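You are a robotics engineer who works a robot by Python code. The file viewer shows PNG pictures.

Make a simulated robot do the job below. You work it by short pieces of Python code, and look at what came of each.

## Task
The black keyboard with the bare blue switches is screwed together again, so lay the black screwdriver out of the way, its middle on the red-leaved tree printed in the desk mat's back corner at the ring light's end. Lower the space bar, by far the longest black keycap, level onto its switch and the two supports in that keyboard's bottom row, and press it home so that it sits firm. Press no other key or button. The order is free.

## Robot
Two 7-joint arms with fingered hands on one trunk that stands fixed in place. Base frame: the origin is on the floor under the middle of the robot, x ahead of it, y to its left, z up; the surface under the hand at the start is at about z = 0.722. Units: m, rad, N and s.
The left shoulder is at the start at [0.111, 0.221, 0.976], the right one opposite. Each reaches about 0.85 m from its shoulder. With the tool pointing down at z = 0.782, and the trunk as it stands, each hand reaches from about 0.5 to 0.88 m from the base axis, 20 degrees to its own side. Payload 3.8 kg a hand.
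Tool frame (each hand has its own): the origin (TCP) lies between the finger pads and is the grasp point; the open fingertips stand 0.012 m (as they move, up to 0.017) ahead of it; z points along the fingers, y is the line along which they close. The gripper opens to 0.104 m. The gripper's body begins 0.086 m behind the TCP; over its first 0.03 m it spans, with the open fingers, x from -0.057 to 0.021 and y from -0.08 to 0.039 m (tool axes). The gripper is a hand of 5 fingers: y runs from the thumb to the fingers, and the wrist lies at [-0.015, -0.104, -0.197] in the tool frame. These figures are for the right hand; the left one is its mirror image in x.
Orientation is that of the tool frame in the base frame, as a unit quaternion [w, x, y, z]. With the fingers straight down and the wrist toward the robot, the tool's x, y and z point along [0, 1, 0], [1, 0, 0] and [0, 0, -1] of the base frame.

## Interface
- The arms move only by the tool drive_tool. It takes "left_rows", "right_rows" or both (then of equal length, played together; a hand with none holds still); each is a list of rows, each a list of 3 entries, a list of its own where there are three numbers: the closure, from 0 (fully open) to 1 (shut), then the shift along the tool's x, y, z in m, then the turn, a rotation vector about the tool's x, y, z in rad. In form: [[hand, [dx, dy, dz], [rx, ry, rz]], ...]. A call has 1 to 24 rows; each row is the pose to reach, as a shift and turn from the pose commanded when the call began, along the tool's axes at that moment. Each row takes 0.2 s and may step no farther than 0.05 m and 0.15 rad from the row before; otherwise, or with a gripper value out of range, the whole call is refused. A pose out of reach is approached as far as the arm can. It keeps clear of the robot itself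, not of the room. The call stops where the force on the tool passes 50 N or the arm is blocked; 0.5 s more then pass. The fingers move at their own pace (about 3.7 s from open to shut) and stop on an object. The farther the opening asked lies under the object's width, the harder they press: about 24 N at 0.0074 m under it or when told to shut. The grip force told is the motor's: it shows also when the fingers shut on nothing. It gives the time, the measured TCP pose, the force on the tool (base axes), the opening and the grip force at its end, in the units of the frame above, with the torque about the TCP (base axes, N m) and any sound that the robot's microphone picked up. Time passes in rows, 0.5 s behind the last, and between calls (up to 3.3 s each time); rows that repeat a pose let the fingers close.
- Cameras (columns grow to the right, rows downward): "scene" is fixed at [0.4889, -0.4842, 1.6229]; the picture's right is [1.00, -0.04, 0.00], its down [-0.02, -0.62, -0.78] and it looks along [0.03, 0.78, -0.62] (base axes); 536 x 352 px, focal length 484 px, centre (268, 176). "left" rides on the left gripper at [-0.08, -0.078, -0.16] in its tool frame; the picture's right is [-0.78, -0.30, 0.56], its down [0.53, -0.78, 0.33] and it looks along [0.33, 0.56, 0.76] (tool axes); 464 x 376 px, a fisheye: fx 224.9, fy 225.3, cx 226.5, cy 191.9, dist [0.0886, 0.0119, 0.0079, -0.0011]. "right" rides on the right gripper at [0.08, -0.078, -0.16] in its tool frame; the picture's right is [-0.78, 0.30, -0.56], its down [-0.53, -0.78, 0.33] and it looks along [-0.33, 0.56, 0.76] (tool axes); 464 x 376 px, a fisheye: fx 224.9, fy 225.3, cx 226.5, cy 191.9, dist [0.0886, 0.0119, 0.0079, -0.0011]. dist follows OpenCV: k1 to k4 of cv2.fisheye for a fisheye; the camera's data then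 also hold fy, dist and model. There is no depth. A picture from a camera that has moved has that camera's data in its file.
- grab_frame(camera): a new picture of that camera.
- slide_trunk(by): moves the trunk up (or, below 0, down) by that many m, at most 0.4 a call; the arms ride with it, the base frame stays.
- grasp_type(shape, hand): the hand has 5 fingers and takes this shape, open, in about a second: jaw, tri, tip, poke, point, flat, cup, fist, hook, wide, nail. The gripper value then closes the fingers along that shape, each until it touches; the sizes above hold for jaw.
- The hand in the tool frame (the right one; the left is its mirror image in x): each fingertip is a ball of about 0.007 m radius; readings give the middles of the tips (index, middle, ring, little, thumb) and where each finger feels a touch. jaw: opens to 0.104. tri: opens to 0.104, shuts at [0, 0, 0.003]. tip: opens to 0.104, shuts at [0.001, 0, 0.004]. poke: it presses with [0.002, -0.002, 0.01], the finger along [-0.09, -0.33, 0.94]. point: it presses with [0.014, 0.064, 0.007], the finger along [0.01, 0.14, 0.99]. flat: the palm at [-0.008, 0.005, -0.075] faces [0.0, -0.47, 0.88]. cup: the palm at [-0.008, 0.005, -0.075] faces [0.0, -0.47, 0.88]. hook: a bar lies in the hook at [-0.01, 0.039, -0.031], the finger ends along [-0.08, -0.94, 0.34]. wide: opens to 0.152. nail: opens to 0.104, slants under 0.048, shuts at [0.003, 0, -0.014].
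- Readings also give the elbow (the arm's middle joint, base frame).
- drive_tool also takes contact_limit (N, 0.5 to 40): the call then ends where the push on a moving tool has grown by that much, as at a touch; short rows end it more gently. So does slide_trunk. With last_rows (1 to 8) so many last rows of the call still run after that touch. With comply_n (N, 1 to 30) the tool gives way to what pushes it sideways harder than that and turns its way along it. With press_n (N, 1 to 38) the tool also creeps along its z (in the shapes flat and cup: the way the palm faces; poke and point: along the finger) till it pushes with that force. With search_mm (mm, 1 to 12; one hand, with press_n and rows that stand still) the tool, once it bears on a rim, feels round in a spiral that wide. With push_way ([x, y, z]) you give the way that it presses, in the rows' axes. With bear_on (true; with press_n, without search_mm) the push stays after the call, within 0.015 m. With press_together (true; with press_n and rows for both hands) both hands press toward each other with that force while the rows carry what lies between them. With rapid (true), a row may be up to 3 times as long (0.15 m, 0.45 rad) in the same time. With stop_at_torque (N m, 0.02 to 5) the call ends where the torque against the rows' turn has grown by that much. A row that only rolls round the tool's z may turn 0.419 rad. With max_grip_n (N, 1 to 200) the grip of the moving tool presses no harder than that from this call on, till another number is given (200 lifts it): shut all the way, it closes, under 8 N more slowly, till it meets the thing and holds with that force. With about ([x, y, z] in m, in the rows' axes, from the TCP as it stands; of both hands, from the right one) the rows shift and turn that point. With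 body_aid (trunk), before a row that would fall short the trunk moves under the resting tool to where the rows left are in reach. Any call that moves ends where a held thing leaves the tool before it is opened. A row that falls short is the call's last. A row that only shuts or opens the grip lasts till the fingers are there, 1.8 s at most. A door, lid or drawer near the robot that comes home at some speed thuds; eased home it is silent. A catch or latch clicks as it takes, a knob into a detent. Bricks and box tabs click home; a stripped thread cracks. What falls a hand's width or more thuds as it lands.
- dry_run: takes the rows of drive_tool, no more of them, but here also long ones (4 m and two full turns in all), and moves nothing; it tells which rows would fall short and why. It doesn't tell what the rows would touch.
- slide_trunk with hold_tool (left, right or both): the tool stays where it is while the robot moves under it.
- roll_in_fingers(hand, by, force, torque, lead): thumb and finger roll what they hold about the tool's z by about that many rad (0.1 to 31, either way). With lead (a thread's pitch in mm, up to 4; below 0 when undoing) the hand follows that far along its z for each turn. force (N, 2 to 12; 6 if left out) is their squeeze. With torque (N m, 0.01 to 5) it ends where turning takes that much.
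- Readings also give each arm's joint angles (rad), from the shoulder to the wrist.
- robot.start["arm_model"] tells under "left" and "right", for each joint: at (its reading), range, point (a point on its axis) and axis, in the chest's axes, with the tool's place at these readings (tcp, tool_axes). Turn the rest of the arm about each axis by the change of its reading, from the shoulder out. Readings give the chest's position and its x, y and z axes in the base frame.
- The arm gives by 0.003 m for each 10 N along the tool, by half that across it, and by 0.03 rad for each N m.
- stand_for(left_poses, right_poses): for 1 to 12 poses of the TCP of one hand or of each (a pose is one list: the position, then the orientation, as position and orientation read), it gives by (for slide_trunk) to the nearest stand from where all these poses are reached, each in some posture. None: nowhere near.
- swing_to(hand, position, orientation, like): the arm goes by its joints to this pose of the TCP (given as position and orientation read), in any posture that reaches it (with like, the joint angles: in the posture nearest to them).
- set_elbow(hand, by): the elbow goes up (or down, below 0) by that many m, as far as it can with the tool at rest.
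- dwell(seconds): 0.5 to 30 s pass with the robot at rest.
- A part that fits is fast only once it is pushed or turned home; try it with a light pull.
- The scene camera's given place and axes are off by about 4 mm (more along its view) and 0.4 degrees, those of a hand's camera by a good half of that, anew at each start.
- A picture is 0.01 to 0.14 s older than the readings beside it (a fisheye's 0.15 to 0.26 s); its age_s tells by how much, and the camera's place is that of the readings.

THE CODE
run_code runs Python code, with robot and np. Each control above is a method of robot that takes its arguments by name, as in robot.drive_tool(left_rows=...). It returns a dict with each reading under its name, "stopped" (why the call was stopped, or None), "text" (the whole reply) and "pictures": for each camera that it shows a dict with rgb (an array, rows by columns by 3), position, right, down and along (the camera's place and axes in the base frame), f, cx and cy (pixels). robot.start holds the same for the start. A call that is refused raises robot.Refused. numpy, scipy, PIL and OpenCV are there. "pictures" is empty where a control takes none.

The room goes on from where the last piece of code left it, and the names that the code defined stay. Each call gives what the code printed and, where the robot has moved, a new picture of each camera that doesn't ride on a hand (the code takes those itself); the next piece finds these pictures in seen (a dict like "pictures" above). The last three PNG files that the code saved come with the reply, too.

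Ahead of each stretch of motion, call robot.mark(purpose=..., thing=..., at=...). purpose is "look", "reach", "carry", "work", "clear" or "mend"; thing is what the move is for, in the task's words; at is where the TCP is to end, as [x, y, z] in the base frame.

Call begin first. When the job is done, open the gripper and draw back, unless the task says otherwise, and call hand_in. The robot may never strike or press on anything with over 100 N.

Request:
begin()

```text
The code runs in /workdir/runs/start0.
time: 0.0
left_position: [0.4021, 0.441, 1.0428]
left_orientation: [0.0, 0.707, 0.707, -0.001]
left_contact_force: [0.7, 0.5, -1.1]
left_torque: [0.04, 0.04, 0.03]
left_gripper_width: 0.1035
left_grip_force: 0.1
left_shape: jaw
left_fingertips: [[-0.0057, 0.0579, 0.003], [0.0111, 0.0594, 0.0035], [0.0281, 0.0598, 0.0002], [0.0429, 0.0567, -0.019], [-0.0002, -0.0591, 0.002]]
left_joint angles: [0.497, 1.429, 0.885, 1.948, 1.59, -1.957, 0.288]
left_elbow: [0.1339, 0.5141, 0.9595]
right_position: [0.4735, -0.3142, 1.0321]
right_orientation: [-0.001, 0.708, 0.707, 0.0]
right_contact_force: [-0.2, -0.9, -1.2]
right_torque: [0.0, 0.03, 0.01]
right_gripper_width: 0.1038
right_grip_force: 0.1
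right_shape: jaw
right_fingertips: [[0.0056, 0.0578, 0.0035], [-0.0113, 0.0593, 0.0038], [-0.0271, 0.0586, -0.0002], [-0.0432, 0.0571, -0.0186], [-0.0001, -0.059, 0.0019]]
right_joint angles: [2.255, 1.368, -1.07, 2.039, -1.548, 1.758, -2.484]
right_elbow: [0.1882, -0.5014, 1.0173]
trunk travel left (down, up): [-0.081, 0.376]
chest position: [0.0747, 0.0013, 0.9908]
chest axes: [[0.9334, 0.0004, -0.3589], [-0.0004, 1.0, 0.0], [0.3589, 0.0002, 0.9334]]
at 0 s; pictures: scene
```

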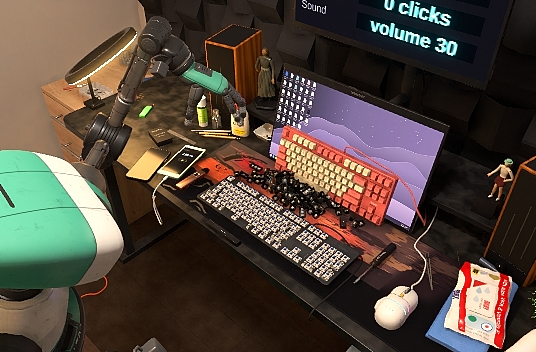

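```python
from PIL import Image
import cv2
print(robot.start.keys())
print(robot.start['arm_model'])
def save(p,name,s=3,box=None):
    im=Image.fromarray(np.asarray(p['rgb']).astype(np.uint8))
    if box: im=im.crop(box)
    im=im.resize((int(im.width*s),int(im.height*s)),Image.LANCZOS); im.save(name)
P={}
for c in ['scene','left','right']:
    r=robot.grab_frame(camera=c)
    P[c]=r['pictures'][c]
    print({k:v for k,v in P[c].items() if k!='rgb'})
    save(P[c],c+'.png',3 if c=='scene' else 2.5)
```

```text
dict_keys(['stopped', 'text', 'time', 'left_position', 'left_orientation', 'left_contact_force', 'left_torque', 'left_gripper_width', 'left_grip_force', 'left_shape', 'left_fingertips', 'left_joint angles', 'left_elbow', 'right_position', 'right_orientation', 'right_contact_force', 'right_torque', 'right_gripper_width', 'right_grip_force', 'right_shape', 'right_fingertips', 'right_joint angles', 'right_elbow', 'trunk travel left (down, up)', 'chest position', 'chest axes', 'pictures', 'arm_model'])
{'left': {'at': [0.49759, 1.42873, 0.88558, 1.94849, 1.5893, -1.95599, 0.28833], 'range': [[-1.15192, 2.96706], [-0.40143, 2.56563], [-2.56563, 2.56563], [0.03491, 2.51327], [-2.86234, 2.86234], [-2.00713, 2.00713], [-3.00197, 3.00197]], 'point': [[0.0396, 0.1521, 0.0002], [0.0396, 0.2211, 0.0002], [0.0456, 0.3078, -0.0107], [0.065, 0.5134, -0.0073], [0.0849, 0.5142, 0.0999], [0.1187, 0.4555, 0.3124], [0.1653, 0.4555, 0.2833]], 'axis': [[0.0, -1.0, 0.0], [0.8786, 0.0, 0.4775], [-0.0676, -0.9899, 0.1244], [0.9795, -0.0896, -0.1806], [-0.1516, 0.2632, -0.9528], [-0.1509, -0.9588, -0.2408], [-0.8483, 0.0005, 0.5296]], 'slides': [False, False, False, False, False, False, False], 'tcp': [0.2869, 0.4404, 0.1658], 'tool_axes': [[0.0004, 1.0, -0.0003], [0.9334, -0.0003, 0.3588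], [0.3588, -0.0005, -0.9334]]}, 'right': {'at': [2.25462, 1.36799, -1.07076, 2.03854, -1.54741, 1.7579, -2.48378], 'range': [[-1.15192, 2.96706], [-0.40143, 2.56563], [-2.56563, 2.56563], [0.03491, 2.51327], [-2.86234, 2.86234], [-2.00713, 2.00713], [-3.00197, 3.00197]], 'point': [[0.0396, -0.1521, 0.0002], [0.0396, -0.2211, 0.0002], [0.0533, -0.3069, 0.0113], [0.096, -0.5019, 0.0644], [0.1315, -0.4626, 0.1596], [0.1881, -0.3289, 0.329], [0.2348, -0.3288, 0.2998]], 'axis': [[0.0, -1.0, 0.0], [0.632, 0.0, -0.7749], [0.156, -0.9795, 0.1272], [-0.9186, -0.0966, 0.3832], [0.2537, 0.5993, 0.7592], [-0.3244, 0.7922, -0.5169], [0.8482, 0.0017, -0.5297]], 'slides': [False, False, False, False, False, False, False], 'tcp': [0.3564, -0.3135, 0.1823], 'tool_axes': [[-0.0007, 1.0, 0.0021], [0.9335, -0.0001, 0.3587], [0.3587, 0.0022, -0.9335]]}}
{'position': array([ 0.4889, -0.4842,  1.6229]), 'right': array([ 0.9994, -0.0351,  0.    ]), 'down': array([-0.0219, -0.623 , -0.7819]), 'along': array([ 0.0274,  0.7815, -0.6233]), 'f': 483.6, 'cx': 268.0, 'cy': 176.0, 'age_s': 0.071}
{'position': array([0.323 , 0.3607, 1.2011]), 'right': array([-0.2966, -0.7761, -0.5566]), 'down': array([-0.7765,  0.5352, -0.3325]), 'along': array([ 0.5559,  0.3337, -0.7613]), 'f': 224.9, 'cx': 226.5, 'cy': 191.9, 'fy': 225.3, 'dist': array([ 0.0886,  0.0119,  0.0079, -0.0011]), 'model': 'fisheye', 'age_s': 0.249}
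{'position': array([ 0.3939, -0.2324,  1.1929]), 'right': array([ 0.2965, -0.7771,  0.5551]), 'down': array([-0.7768, -0.5344, -0.3332]), 'along': array([ 0.5556, -0.3324, -0.7621]), 'f': 224.9, 'cx': 226.5, 'cy': 191.9, 'fy': 225.3, 'dist': array([ 0.0886,  0.0119,  0.0079, -0.0011]), 'model': 'fisheye', 'age_s': 0.208}
at 0 s; pictures: scene.png, left.png, right.png
```

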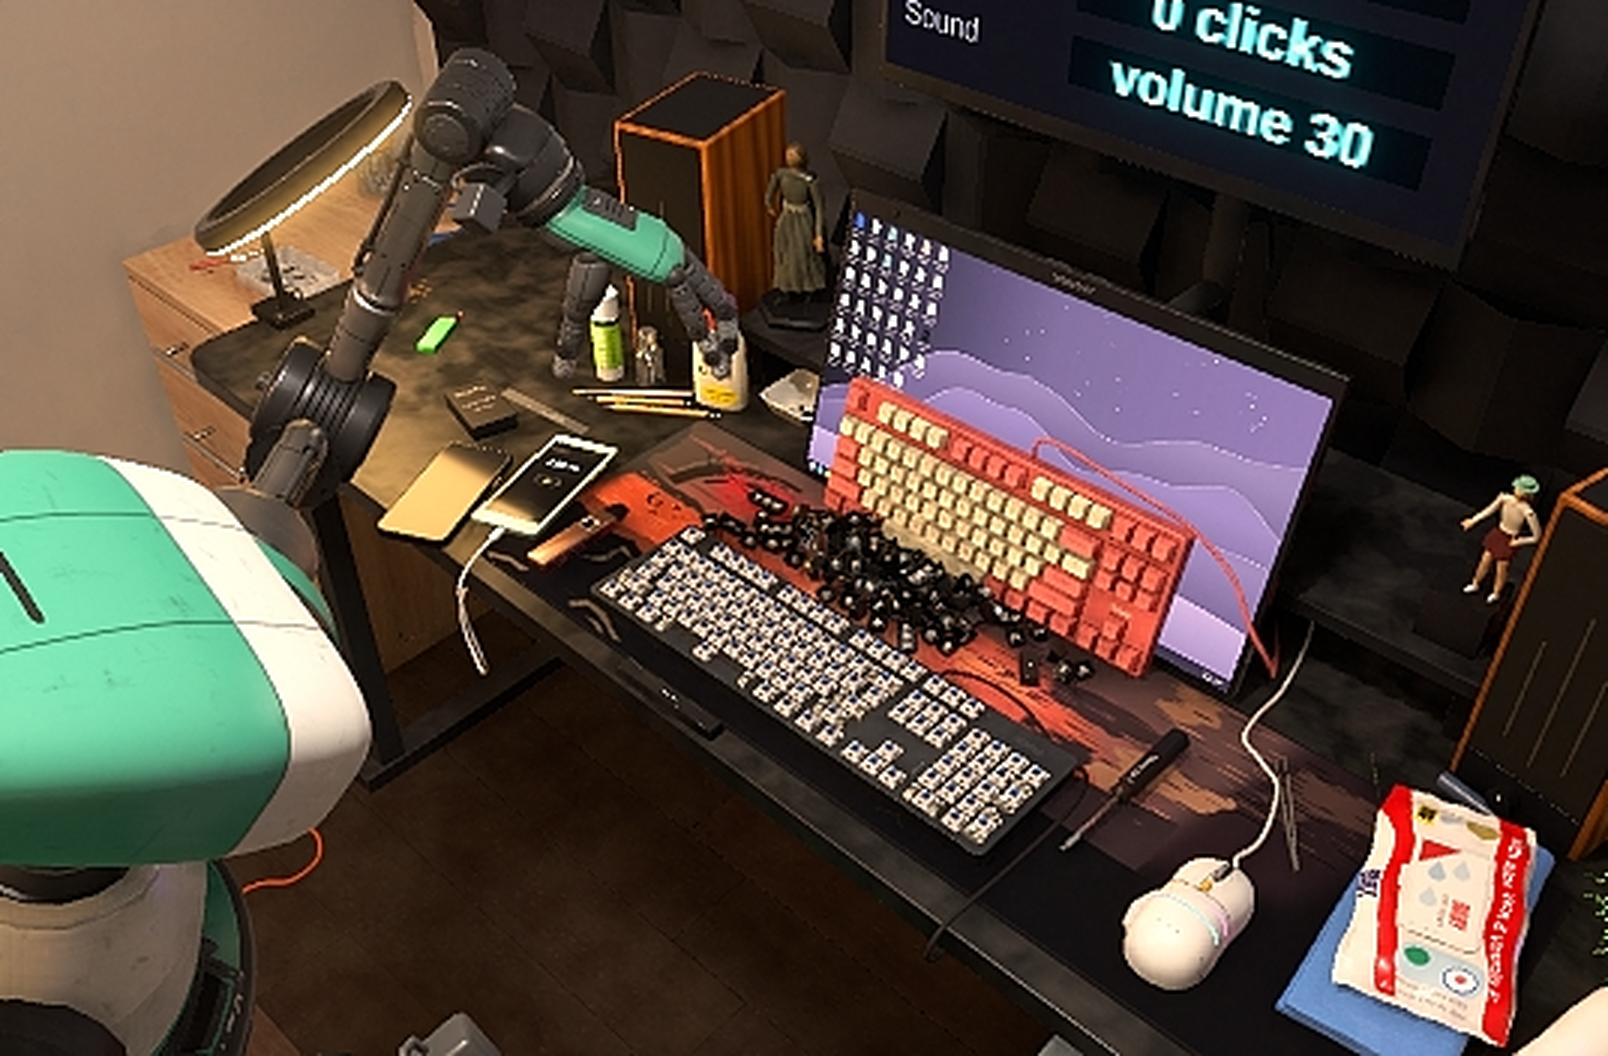

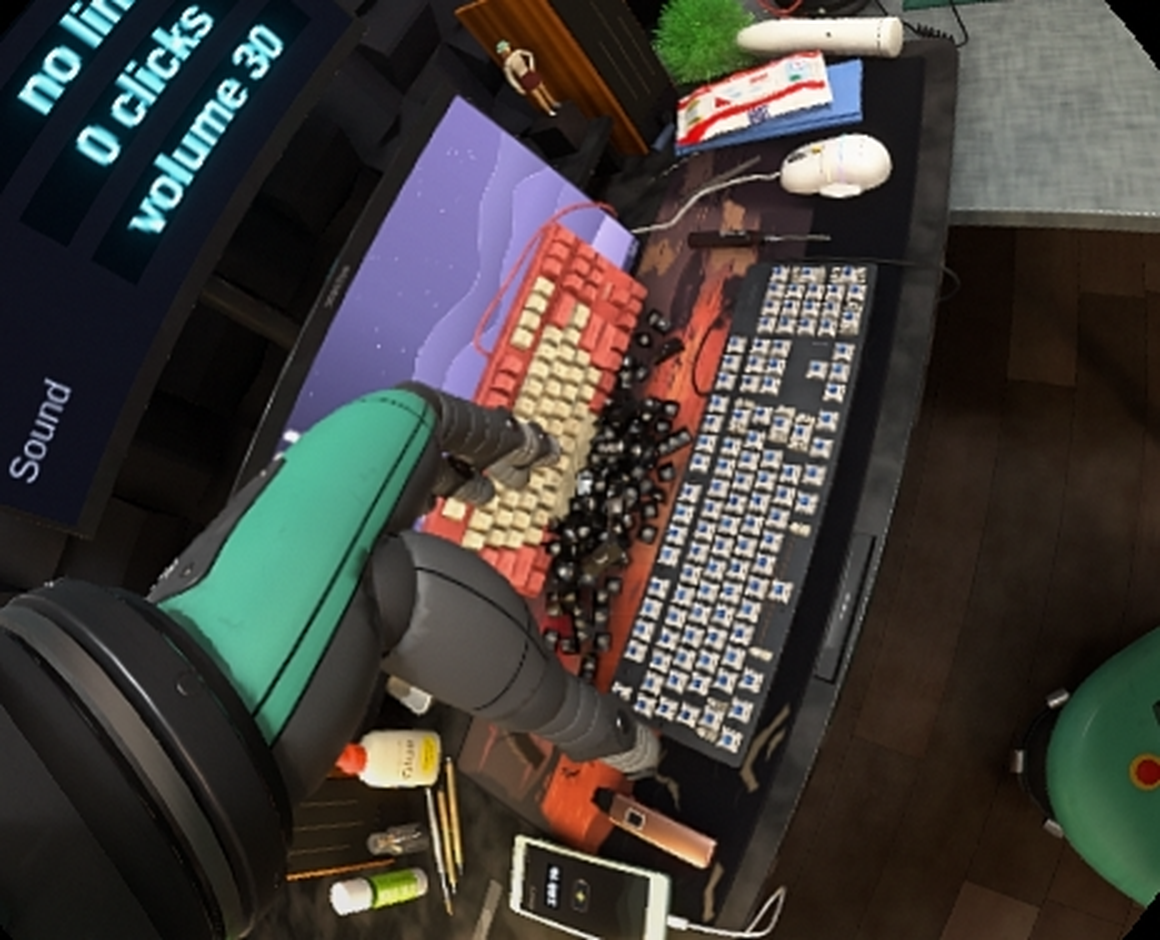

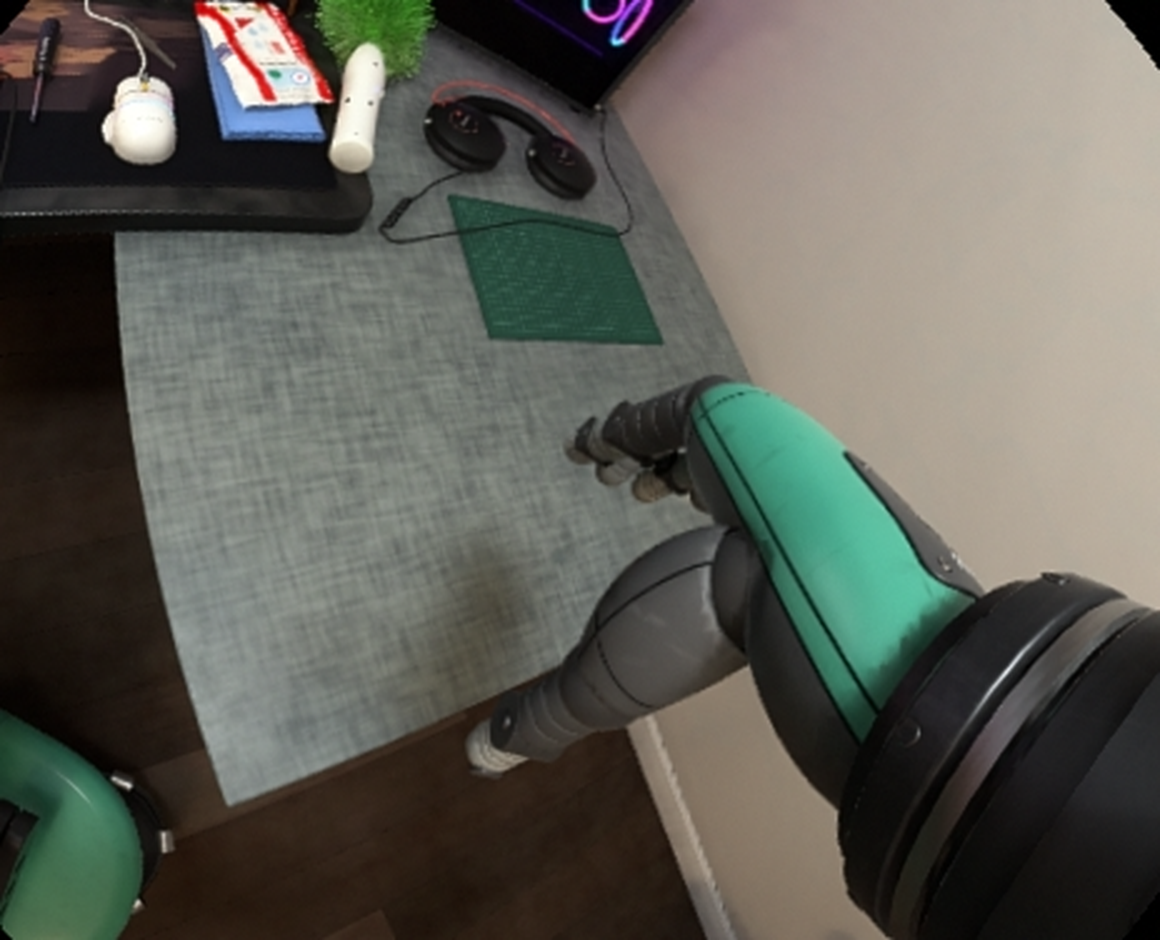

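```python
from scipy.spatial.transform import Rotation as Rot
def ray(p,u,v):
    if p.get('model')=='fisheye':
        K=np.array([[p['f'],0,p['cx']],[0,p['fy'],p['cy']],[0,0,1.]])
        xd=(u-p['cx'])/p['f']; yd=(v-p['cy'])/p['fy']; td=np.hypot(xd,yd); k=p['dist']; t=td
        for i in range(30):
            t=t-(t*(1+k[0]*t**2+k[1]*t**4+k[2]*t**6+k[3]*t**8)-td)/(1+3*k[0]*t**2+5*k[1]*t**4+7*k[2]*t**6+9*k[3]*t**8)
        c=np.array([np.sin(t)*xd/max(td,1e-9),np.sin(t)*yd/max(td,1e-9),np.cos(t)])
    else:
        c=np.array([(u-p['cx'])/p['f'],(v-p['cy'])/p['f'],1.])
    d=c[0]*np.array(p['right'])+c[1]*np.array(p['down'])+c[2]*np.array(p['along'])
    return np.array(p['position']),d/np.linalg.norm(d)
def proj(p,X):
    X=np.asarray(X,float); d=X-np.array(p['position'])
    x=d@np.array(p['right']); y=d@np.array(p['down']); z=d@np.array(p['along'])
    if p.get('model')=='fisheye':
        r=np.hypot(x,y)+1e-12; t=np.arctan2(r,z); k=p['dist']
        td=t*(1+k[0]*t**2+k[1]*t**4+k[2]*t**6+k[3]*t**8)
        return np.stack([p['cx']+p['f']*td*x/r,p['cy']+p['fy']*td*y/r],-1)
    return np.stack([p['cx']+p['f']*x/z,p['cy']+p['f']*y/z],-1)
def onz(p,u,v,z):
    o,d=ray(p,u,v); return o+d*(z-o[2])/d[2]
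def tri(obs):
    A=np.zeros((3,3));b=np.zeros(3)
    for p,u,v in obs:
        o,d=ray(p,u,v); M=np.eye(3)-np.outer(d,d); A+=M; b+=M@o
    X=np.linalg.solve(A,b)
    res=[np.linalg.norm(np.cross(X-ray(p,u,v)[0],ray(p,u,v)[1])) for p,u,v in obs]
    return X,np.round(res,4)
np.set_printoptions(precision=4,suppress=True)
def avg(cam,n=8):
    ps=[robot.grab_frame(camera=cam)['pictures'][cam] for i in range(n)]
    p=dict(ps[-1]); p['rgb']=np.mean([np.asarray(q['rgb'],float) for q in ps],0); return p
S0=avg('scene');L0=avg('left');R0=avg('right')
def s3(u,v): return (S0,(u+.5)/3-.5,(v+.5)/3-.5)
def l25(u,v): return (L0,(u+.5)/2.5-.5,(v+.5)/2.5-.5)
def r25(u,v): return (R0,(u+.5)/2.5-.5,(v+.5)/2.5-.5)
print('tip',tri([s3(1063,848),l25(830,238),r25(33,122)]))
print('butt',tri([s3(1182,735),l25(689,240),r25(51,20)]))
print('kb FL',tri([s3(592,588),l25(738,768)]))
print('kb FR',tri([s3(980,855),l25(877,264)]))
print('mat corner',tri([s3(700,421),l25(459,768)]))
print('space sw',tri([s3(706,650),l25(779,591)]))
print('bar',tri([s3(670,696),l25(845,606)]))
r=robot.grab_frame(camera='scene'); print(r['text'])
```

```text
tip (array([0.7025, 0.2026, 0.7632]), array([0.0036, 0.0011, 0.0033]))
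butt (array([0.8166, 0.311 , 0.7678]), array([0.0028, 0.0016, 0.0021]))
kb FL (array([0.3325, 0.5021, 0.774 ]), array([0.0006, 0.0006]))
kb FR (array([0.6397, 0.1928, 0.7726]), array([0.0016, 0.0016]))
mat corner (array([0.423 , 0.7754, 0.7656]), array([0.0002, 0.0002]))
space sw (array([0.4364, 0.4164, 0.7757]), array([0., 0.]))
bar (array([0.4059, 0.3799, 0.7583]), array([0.0005, 0.0005]))
taken
at 0 s; pictures: none, as the robot has not moved
```

```python
from PIL import ImageDraw
U=np.array([1,-1,0])/2**.5; V=np.array([1,1,0])/2**.5; Z=np.array([0,0,1.])
def D(u,v,z): return u*U+v*V+z*Z
def toD(X): X=np.asarray(X); return np.stack([X@U,X@V,X@Z],-1)
def ortho(p,z,u0,u1,v0,v1,name,res=0.0005,gam=0.7,grid=0.05,marks=[]):
    us=np.arange(u0,u1,res); vs=np.arange(v1,v0,-res)
    uu,vv=np.meshgrid(us,vs); X=uu[...,None]*U+vv[...,None]*V+z*Z
    px=proj(p,X).astype(np.float32)
    im=cv2.remap(np.asarray(p['rgb'],np.float32),px[...,0],px[...,1],cv2.INTER_CUBIC)
    im=(np.clip(im/255,0,1)**gam*255).astype(np.uint8)
    I=Image.fromarray(im); d=ImageDraw.Draw(I,'RGBA')
    if grid:
        for u in np.arange(np.ceil(u0/grid)*grid,u1,grid):
            x=(u-u0)/res; d.line([x,0,x,I.height],fill=(0,255,255,60)); d.text((x+2,2),'%.3f'%u,fill=(0,255,255))
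        for v in np.arange(np.ceil(v0/grid)*grid,v1,grid):
            y=(v1-v)/res; d.line([0,y,I.width,y],fill=(0,255,255,60)); d.text((2,y+2),'%.3f'%v,fill=(0,255,255))
    for m in marks:
        x=(m[0]-u0)/res;y=(v1-m[1])/res; d.ellipse([x-3,y-3,x+3,y+3],outline=(0,255,0))
    if name: I.save(name)
    return im
ortho(S0,0.757,-0.4,0.55,0.48,0.95,'a.png',0.0006)
ortho(L0,0.757,-0.4,0.55,0.48,0.95,'b.png',0.0006)
def crop(p,name,box,s=8,gam=0.6,marks=[]):
    im=(np.clip(np.asarray(p['rgb'],float)/255,0,1)**gam*255).astype(np.uint8)
    I=Image.fromarray(im).crop(box); I=I.resize((int(I.width*s),int(I.height*s)),Image.BICUBIC)
    d=ImageDraw.Draw(I,'RGBA'); st=10 if s>4 else 20
    for u in range(-(-box[0]//st)*st,box[2],st):
        x=(u+.5-box[0])*s; d.line([x,0,x,8],fill=(0,255,255)); d.text((x+2,8),str(u),fill=(0,255,255))
    for v in range(-(-box[1]//st)*st,box[3],st):
        y=(v+.5-box[1])*s; d.line([0,y,8,y],fill=(0,255,255)); d.text((10,y-4),str(v),fill=(0,255,255))
    for m in marks:
        q=proj(p,m) if len(m)==3 else m
        x=(q[0]+.5-box[0])*s;y=(q[1]+.5-box[1])*s; d.ellipse([x-2,y-2,x+2,y+2],outline=(0,255,0))
    I.save(name)
crop(S0,'c.png',(180,125,310,255),9)
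```

```text
at 0 s; pictures: a.png, b.png, c.png
```

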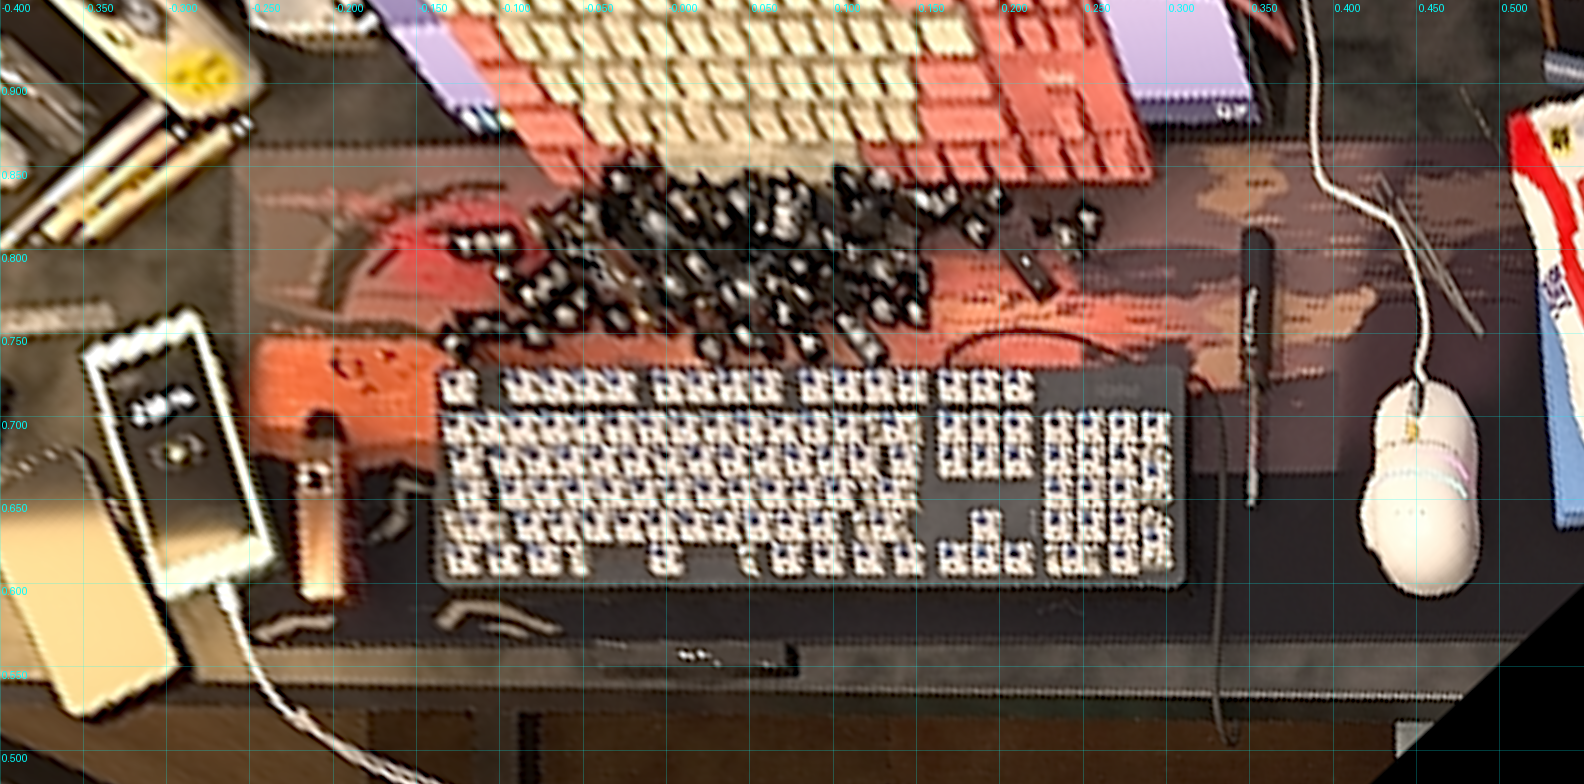

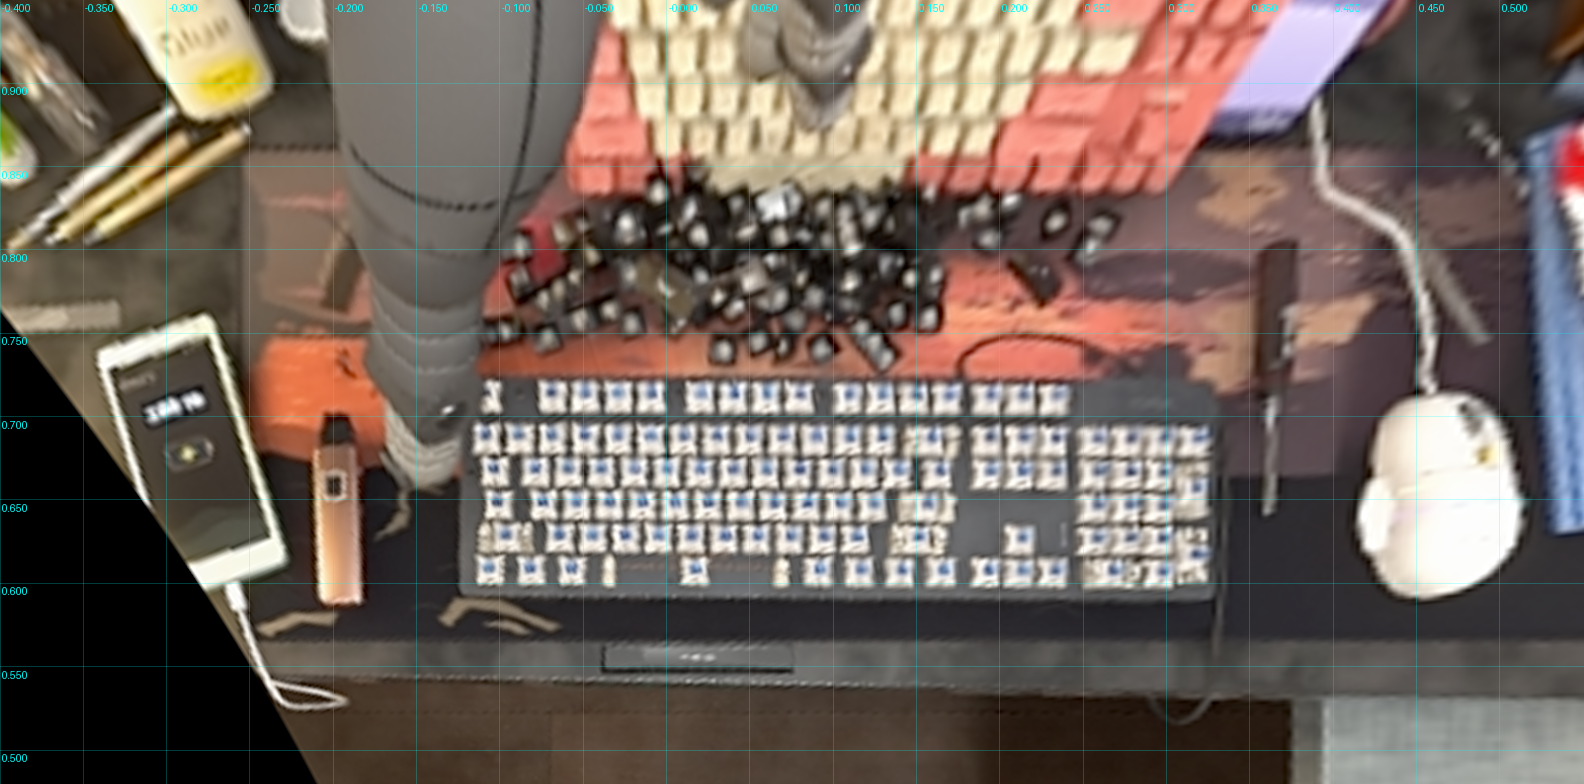

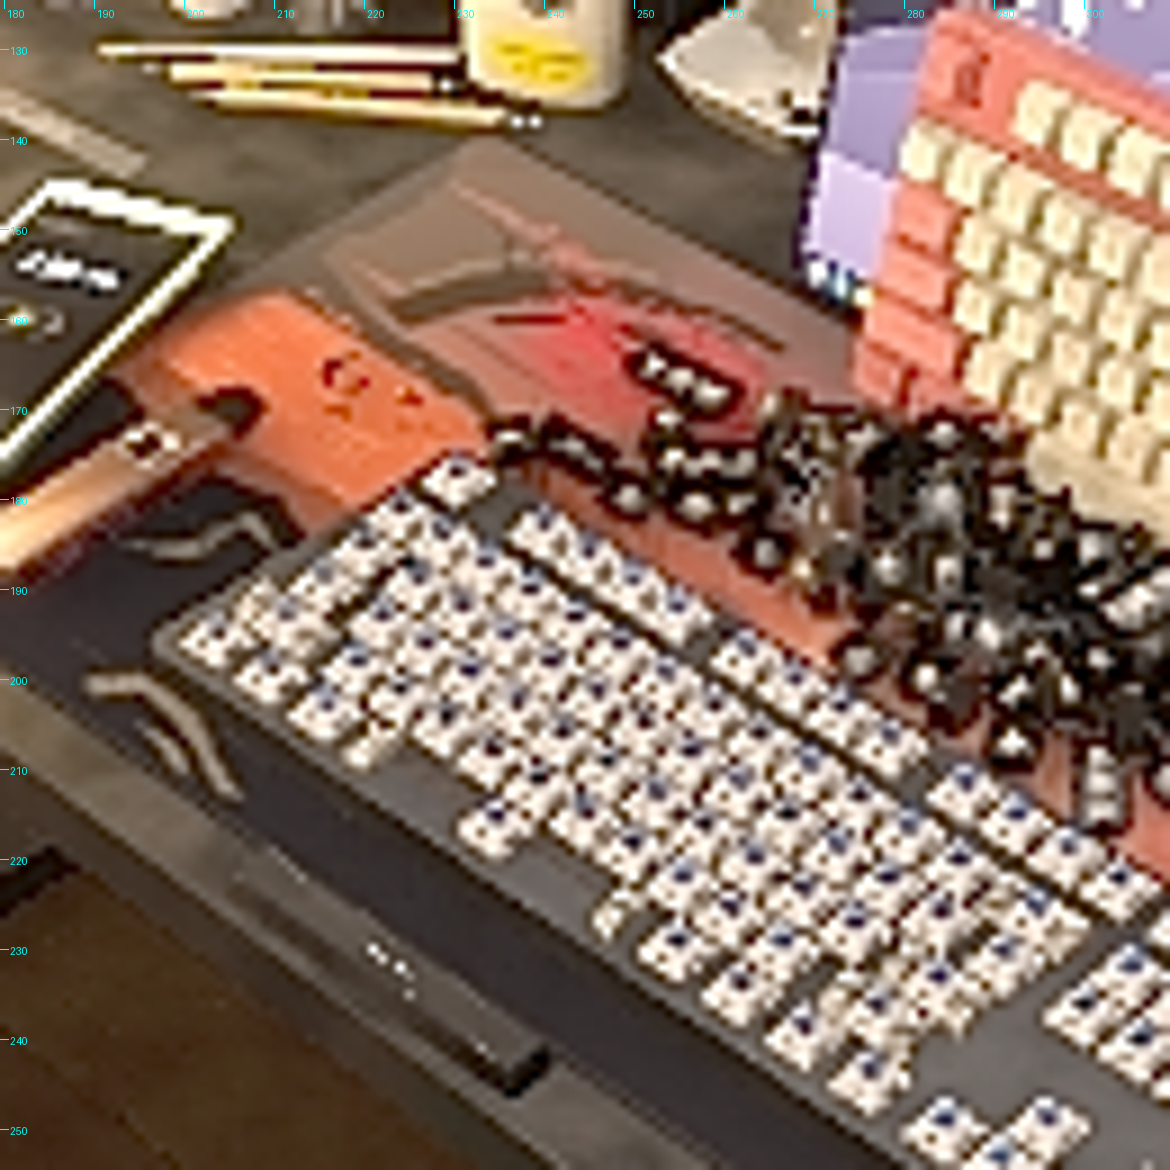

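```python
def q2R(q): return Rot.from_quat([q[1],q[2],q[3],q[0]]).as_matrix()
def R2q(R):
    q=Rot.from_matrix(R).as_quat(); return [q[3],q[0],q[1],q[2]]
def Rdown(yaw_deg):
    a=np.radians(yaw_deg); y=np.array([np.cos(a),np.sin(a),0]); z=-Z; return np.stack([np.cross(y,z),y,z],1)
def pose(p,R): return [float(x) for x in list(p)+R2q(R)]
cands={'sd':pose(D(.358,.76,.772),Rdown(-45)),'tree':pose(D(-.175,.83,.772),Rdown(-45)),'tree2':pose(D(-.18,.83,.772),Rdown(-25)),
 'bar':pose(D(.018,.553,.768),Rdown(45)),'barup':pose(D(.018,.553,.82),Rdown(45)),'sw':pose(D(.014,.603,.795),Rdown(45))}
for k,v in cands.items():
    print(k,robot.stand_for(left_poses=[v])['text'])
print(robot.stand_for(left_poses=list(cands.values()))['text'])
for k in ['bar','sw','sd']:
    print('R',k,robot.stand_for(right_poses=[cands[k]])['text'])
def rel(p0,R0,p,R): return [list(map(float,R0.T@(np.array(p)-p0))),list(map(float,Rot.from_matrix(R0.T@R).as_rotvec()))]
p0=np.array(robot.start['left_position']);Rl0=q2R(robot.start['left_orientation'])
rows=[[0.5]+rel(p0,Rl0,p,R) for p,R in [(D(.358,.76,.85),Rdown(-45)),(D(.358,.76,.772),Rdown(-45)),(D(.358,.72,.87),Rdown(-45)),(D(-.18,.72,.87),Rdown(-30)),(D(-.18,.83,.772),Rdown(-30)),(D(-.18,.8,.87),Rdown(-30)),(D(.018,.553,.85),Rdown(45)),(D(.018,.553,.768),Rdown(45)),(D(.014,.603,.795),Rdown(45))]]
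print(robot.dry_run(left_rows=rows))
crop(S0,'a.png',(330,220,420,300),12)
crop(L0,'b.png',(260,60,360,130),12)
crop(R0,'c.png',(0,0,80,80),12)
```

```text
sd by: None
tree by: None
tree2 by: None
bar by: 0.1
barup by: 0.1
sw by: 0.0
by: None
R bar by: None
R sw by: None
R sd by: None
{'stopped': None, 'text': 'left hand would fall short: row 1, 2, 3, 7, 8 (row 1: joint 2 at its end (1 is at the shoulder); short by 0.032 m and 0.052 rad; another posture of the arm reaches the last pose; with body_aid the robot looks for a place from which the rows are in reach)\nleft fingertips at the last pose, as now bent (base frame): [[0.481, 0.453, 0.792], [0.47, 0.466, 0.791], [0.459, 0.478, 0.795], [0.446, 0.487, 0.814], [0.394, 0.374, 0.792]]', 'left hand would fall short': 'row 1, 2, 3, 7, 8 (row 1: joint 2 at its end (1 is at the shoulder); short by 0.032 m and 0.052 rad; another posture of the arm reaches the last pose; with body_aid the robot looks for a place from which the rows are in reach)', 'left fingertips at the last pose, as now bent (base frame)': [[0.481, 0.453, 0.792], [0.47, 0.466, 0.791], [0.459, 0.478, 0.795], [0.446, 0.487, 0.814], [0.394, 0.374, 0.792]], 'pictures': {}}
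at 0 s; pictures: scene, a.png, b.png, c.png
```

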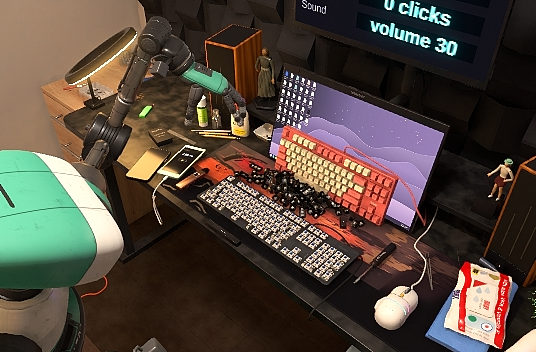

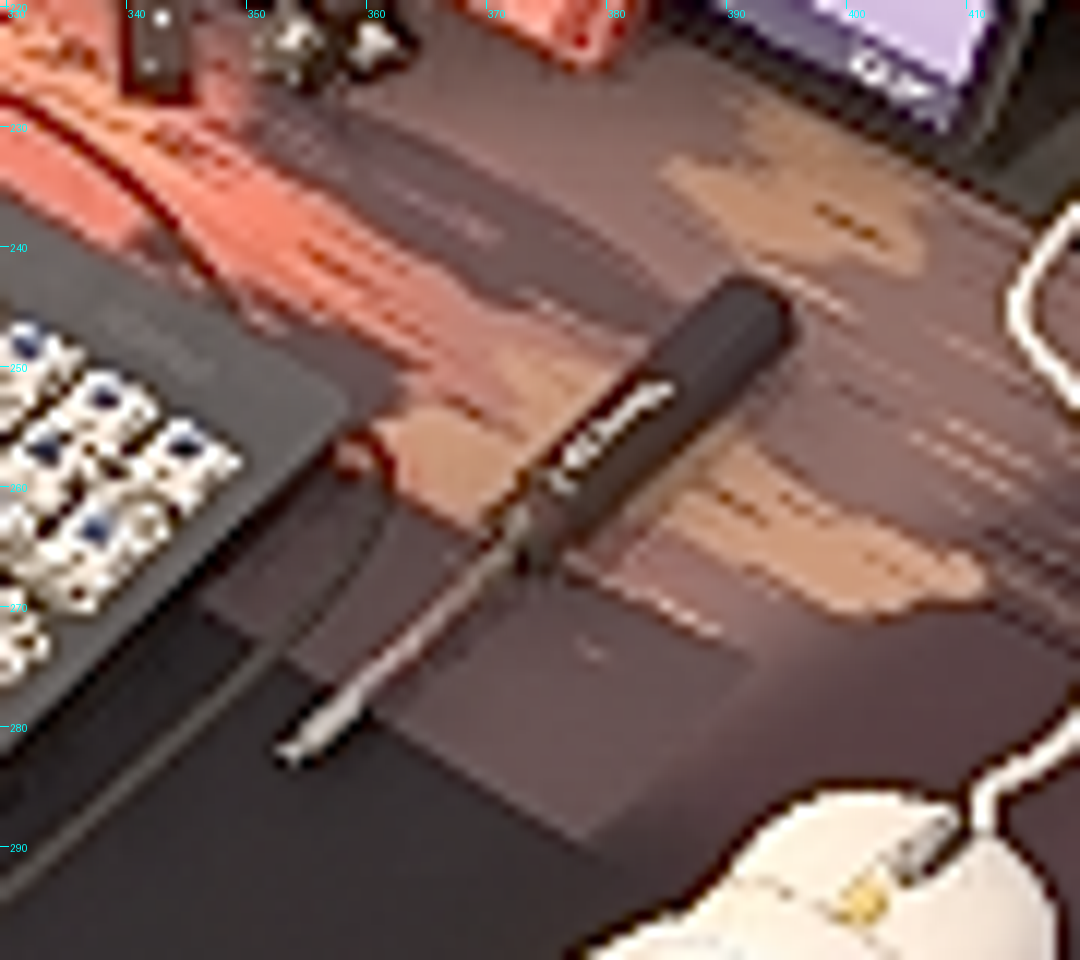

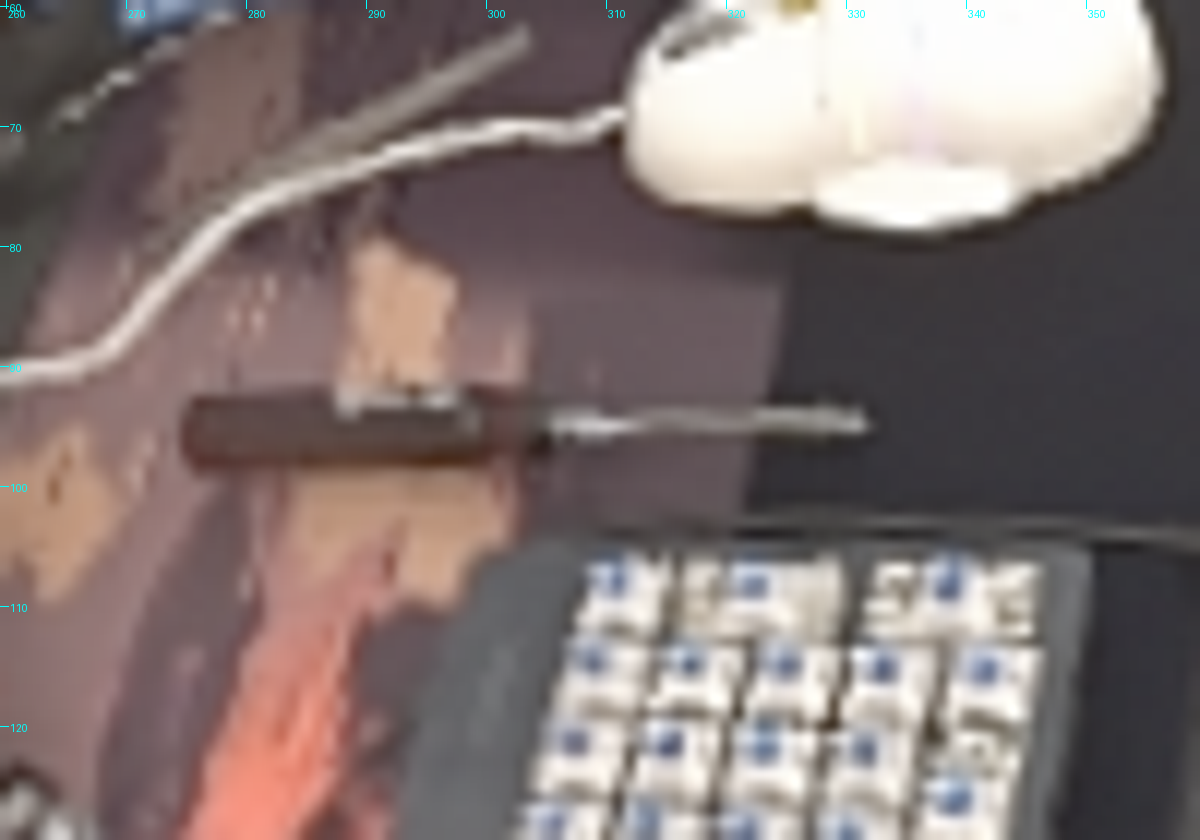

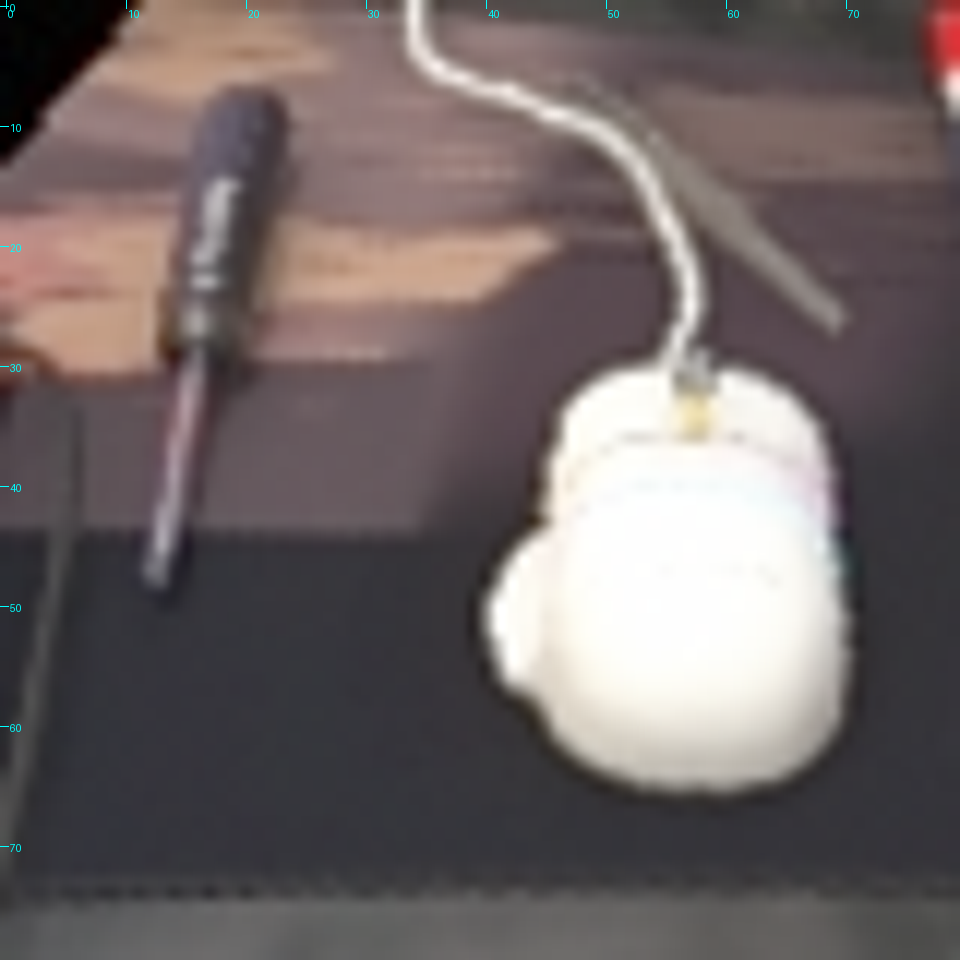

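```python
from scipy.optimize import least_squares
AM=robot.start['arm_model']
def chest(r): return np.array(r['chest position']),np.array(r['chest axes']).T
CH=chest(robot.start)
def fk(q,side='left',ch=None):
    ch=ch or CH; m=AM[side]; R=np.eye(3);t=np.zeros(3);pts=[]
    for i in range(7):
        a=np.array(m['axis'][i]);a=a/np.linalg.norm(a);p=np.array(m['point'][i])
        pts.append(R@p+t)
        Ri=Rot.from_rotvec(a*(q[i]-m['at'][i])).as_matrix()
        t=R@(p-Ri@p)+t;R=R@Ri
    T=R@np.array(m['tcp'])+t; A=R@np.array(m['tool_axes']).T
    return ch[0]+ch[1]@T,ch[1]@A,[ch[0]+ch[1]@p for p in pts]
ql0=np.array(robot.start['left_joint angles']);qr0=np.array(robot.start['right_joint angles'])
print(fk(ql0))
def ik(p,R,q0,side='left',ch=None,w=0.003):
    lo,hi=np.array(AM[side]['range']).T
    def f(q):
        T,A,_=fk(q,side,ch)
        return np.r_[T-p,0.2*Rot.from_matrix(R.T@A).as_rotvec(),w*(q-q0),0.02*np.maximum(0,0.3-np.minimum(q-lo,hi-q))]
    s=least_squares(f,np.clip(q0,lo+1e-3,hi-1e-3),bounds=(lo,hi)); q=s.x
    return q,np.linalg.norm(s.fun[:6]),np.minimum(q-lo,hi-q)
def Rt(yaw,ry=0,rx=0): return Rdown(yaw)@Rot.from_euler('YX',[ry,rx],degrees=True).as_matrix()
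def show(name,p,R,side='left',q0=None):
    q,e,m=ik(p,R,q0 if q0 is not None else (ql0 if side=='left' else qr0),side)
    sf=robot.stand_for(**{side+'_poses':[pose(p,R)]})['text']
    print(name,'err %.4f'%e,np.round(q,2),'margin %.2f j%d'%(m.min(),m.argmin()+1),'elbow',np.round(toD(fk(q,side)[2][3]),2),sf)
for ry in [0,10,20,30]:
    for rx in [0,-10,-20]:
        show(f'sd {ry} {rx}',D(.358,.755,.772),Rt(-45,ry,rx))
for yaw in [-45,-30,-15,0]:
    for ry in [0,20,30]:
        show(f'tree {yaw} {ry}',D(-.175,.83,.772),Rt(yaw,ry))
for rx in [0,10,20]:
    show(f'bar {rx}',D(.018,.553,.768),Rt(45,0,rx))
    show(f'sw {rx}',D(.014,.603,.795),Rt(45,0,rx))
    show(f'Rbar {-rx}',D(.018,.553,.768),Rt(45,0,-rx),'right')
    show(f'Rsw {-rx}',D(.014,.603,.795),Rt(45,0,-rx),'right')
```

```text
(array([0.4017, 0.4419, 1.0422]), array([[ 0.0003,  1.    , -0.0025],
       [ 1.    , -0.0003, -0.0006],
       [-0.0005, -0.0025, -1.    ]]), [array([0.1117, 0.1534, 0.9768]), array([0.1116, 0.2224, 0.9768]), array([0.1133, 0.3091, 0.9645]), array([0.1325, 0.5147, 0.9607]), array([0.1897, 0.5156, 1.0536]), array([0.2978, 0.457 , 1.2397]), array([0.3307, 0.457 , 1.1957])])
sd 0 0 err 0.0044 [ 1.77  0.26 -0.16  0.29  0.74 -1.32 -1.02] margin 0.26 j4 elbow [0.07 0.49 0.96] by: None
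sd 0 -10 err 0.0006 [ 1.58  0.33 -0.13  0.57  0.92 -1.32 -1.01] margin 0.53 j4 elbow [0.05 0.49 0.91] by: None
sd 0 -20 err 0.0004 [ 1.43  0.36 -0.05  0.73  1.07 -1.28 -1.05] margin 0.69 j4 elbow [0.03 0.49 0.87] by: None
sd 10 0 err 0.0004 [ 1.54  0.33 -0.29  0.75  0.79 -1.33 -0.89] margin 0.68 j6 elbow [0.05 0.49 0.89] by: None
sd 10 -10 err 0.0003 [ 1.41  0.38 -0.21  0.89  0.93 -1.26 -0.95] margin 0.75 j6 elbow [0.03 0.49 0.86] by: 0.0
sd 10 -20 err 0.0002 [ 1.31  0.4  -0.11  0.96  1.07 -1.19 -1.05] margin 0.80 j2 elbow [0.01 0.48 0.84] by: 0.0
sd 20 0 err 0.0002 [ 1.41  0.39 -0.36  1.01  0.74 -1.26 -0.82] margin 0.75 j6 elbow [0.03 0.49 0.86] by: 0.0
sd 20 -10 err 0.0002 [ 1.3   0.43 -0.26  1.1   0.88 -1.17 -0.92] margin 0.83 j2 elbow [0.01 0.48 0.84] by: 0.0
sd 20 -20 err 0.0002 [ 1.21  0.44 -0.16  1.13  1.04 -1.09 -1.06] margin 0.84 j2 elbow [-0.01  0.47  0.82] by: 0.0
sd 30 0 err 0.0002 [ 1.31  0.44 -0.41  1.2   0.65 -1.18 -0.77] margin 0.83 j6 elbow [0.01 0.48 0.84] by: 0.0
sd 30 -10 err 0.0001 [ 1.21  0.48 -0.31  1.26  0.81 -1.07 -0.9 ] margin 0.88 j2 elbow [-0.01  0.48  0.82] by: 0.0
sd 30 -20 err 0.0001 [ 1.13  0.47 -0.2   1.27  0.99 -0.98 -1.09] margin 0.88 j2 elbow [-0.03  0.47  0.81] by: 0.0
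tree -45 0 err 0.0125 [ 1.62  1.13 -0.09  0.25  1.01 -1.77 -1.74] margin 0.21 j4 elbow [-0.17  0.51  0.97] by: None
tree -45 20 err 0.0002 [ 0.48  1.19  0.58  0.97  1.49 -1.54 -1.62] margin 0.47 j6 elbow [-0.25  0.46  0.89] by: 0.0
tree -45 30 err 0.0002 [ 0.29  1.06  0.83  1.19  1.42 -1.45 -1.66] margin 0.56 j6 elbow [-0.26  0.43  0.85] by: 0.0
tree -30 0 err 0.0010 [ 1.22  1.17  0.14  0.53  1.18 -1.7  -1.4 ] margin 0.31 j6 elbow [-0.2   0.5   0.93] by: None
tree -30 20 err 0.0001 [ 0.28  1.12  0.76  1.19  1.37 -1.41 -1.3 ] margin 0.60 j6 elbow [-0.26  0.44  0.87] by: 0.0
tree -30 30 err 0.0001 [ 0.16  1.    0.89  1.38  1.28 -1.3  -1.34] margin 0.71 j6 elbow [-0.27  0.41  0.84] by: 0.0
tree -15 0 err 0.0003 [ 0.65  1.24  0.39  0.87  1.42 -1.5  -1.02] margin 0.51 j6 elbow [-0.24  0.47  0.9 ] by: 0.0
tree -15 20 err 0.0001 [ 0.16  1.08  0.82  1.35  1.22 -1.3  -0.97] margin 0.71 j6 elbow [-0.27  0.42  0.86] by: 0.0
tree -15 30 err 0.0001 [ 0.05  0.99  0.88  1.52  1.1  -1.18 -0.96] margin 0.82 j6 elbow [-0.28  0.4   0.84] by: 0.0
tree 0 0 err 0.0001 [ 0.34  1.2   0.64  1.09  1.34 -1.38 -0.68] margin 0.63 j6 elbow [-0.26  0.45  0.89] by: 0.0
tree 0 20 err 0.0001 [ 0.08  1.07  0.82  1.47  1.05 -1.23 -0.61] margin 0.78 j6 elbow [-0.28  0.41  0.86] by: 0.0
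tree 0 30 err 0.0001 [-0.02  1.03  0.84  1.61  0.89 -1.15 -0.56] margin 0.86 j6 elbow [-0.29  0.4   0.85] by: 0.0
bar 0 err 0.0160 [-0.28  1.19  0.71  2.51  0.81 -1.75  1.33] margin 0.00 j4 elbow [-0.3   0.41  0.89] by: 0.1
sw 0 err 0.0005 [-0.18  1.15  0.73  2.43  0.8  -1.74  1.19] margin 0.09 j4 elbow [-0.3   0.41  0.88] by: 0.0
Rbar 0 err 0.0307 [ 1.85 -0.4  -1.57  1.32 -2.22  1.11 -2.08] margin 0.00 j2 elbow [0.32 0.2  0.95] by: None
Rsw 0 err 0.0578 [ 1.92 -0.4  -1.57  1.23 -2.14  0.97 -2.13] margin 0.00 j2 elbow [0.32 0.21 0.97] by: None
bar 10 err 0.0006 [-0.3   1.18  0.79  2.47  0.97 -1.75  1.29] margin 0.04 j4 elbow [-0.3   0.4   0.89] by: 0.0
sw 10 err 0.0003 [-0.17  1.25  0.77  2.3   1.03 -1.75  1.18] margin 0.22 j4 elbow [-0.29  0.42  0.9 ] by: 0.0
Rbar -10 err 0.0164 [ 1.76 -0.4  -1.57  1.39 -2.48  1.14 -2.  ] margin 0.00 j2 elbow [0.31 0.2  0.93] by: None
Rsw -10 err 0.0424 [ 1.85 -0.4  -1.57  1.29 -2.38  0.97 -2.03] margin 0.00 j2 elbow [0.32 0.2  0.96] by: None
bar 20 err 0.0004 [-0.28  1.25  0.79  2.34  1.18 -1.75  1.26] margin 0.17 j4 elbow [-0.3   0.42  0.91] by: 0.0
sw 20 err 0.0001 [-0.15  1.33  0.74  2.15  1.23 -1.75  1.15] margin 0.26 j6 elbow [-0.29  0.44  0.92] by: 0.0
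Rbar -20 err 0.0044 [ 1.72 -0.4  -1.62  1.45 -2.7   1.14 -1.87] margin 0.00 j2 elbow [0.31 0.2  0.92] by: None
Rsw -20 err 0.0291 [ 1.76 -0.4  -1.58  1.33 -2.65  0.98 -1.94] margin 0.00 j2 elbow [0.31 0.2  0.93] by: None
at 0 s; pictures: scene
```

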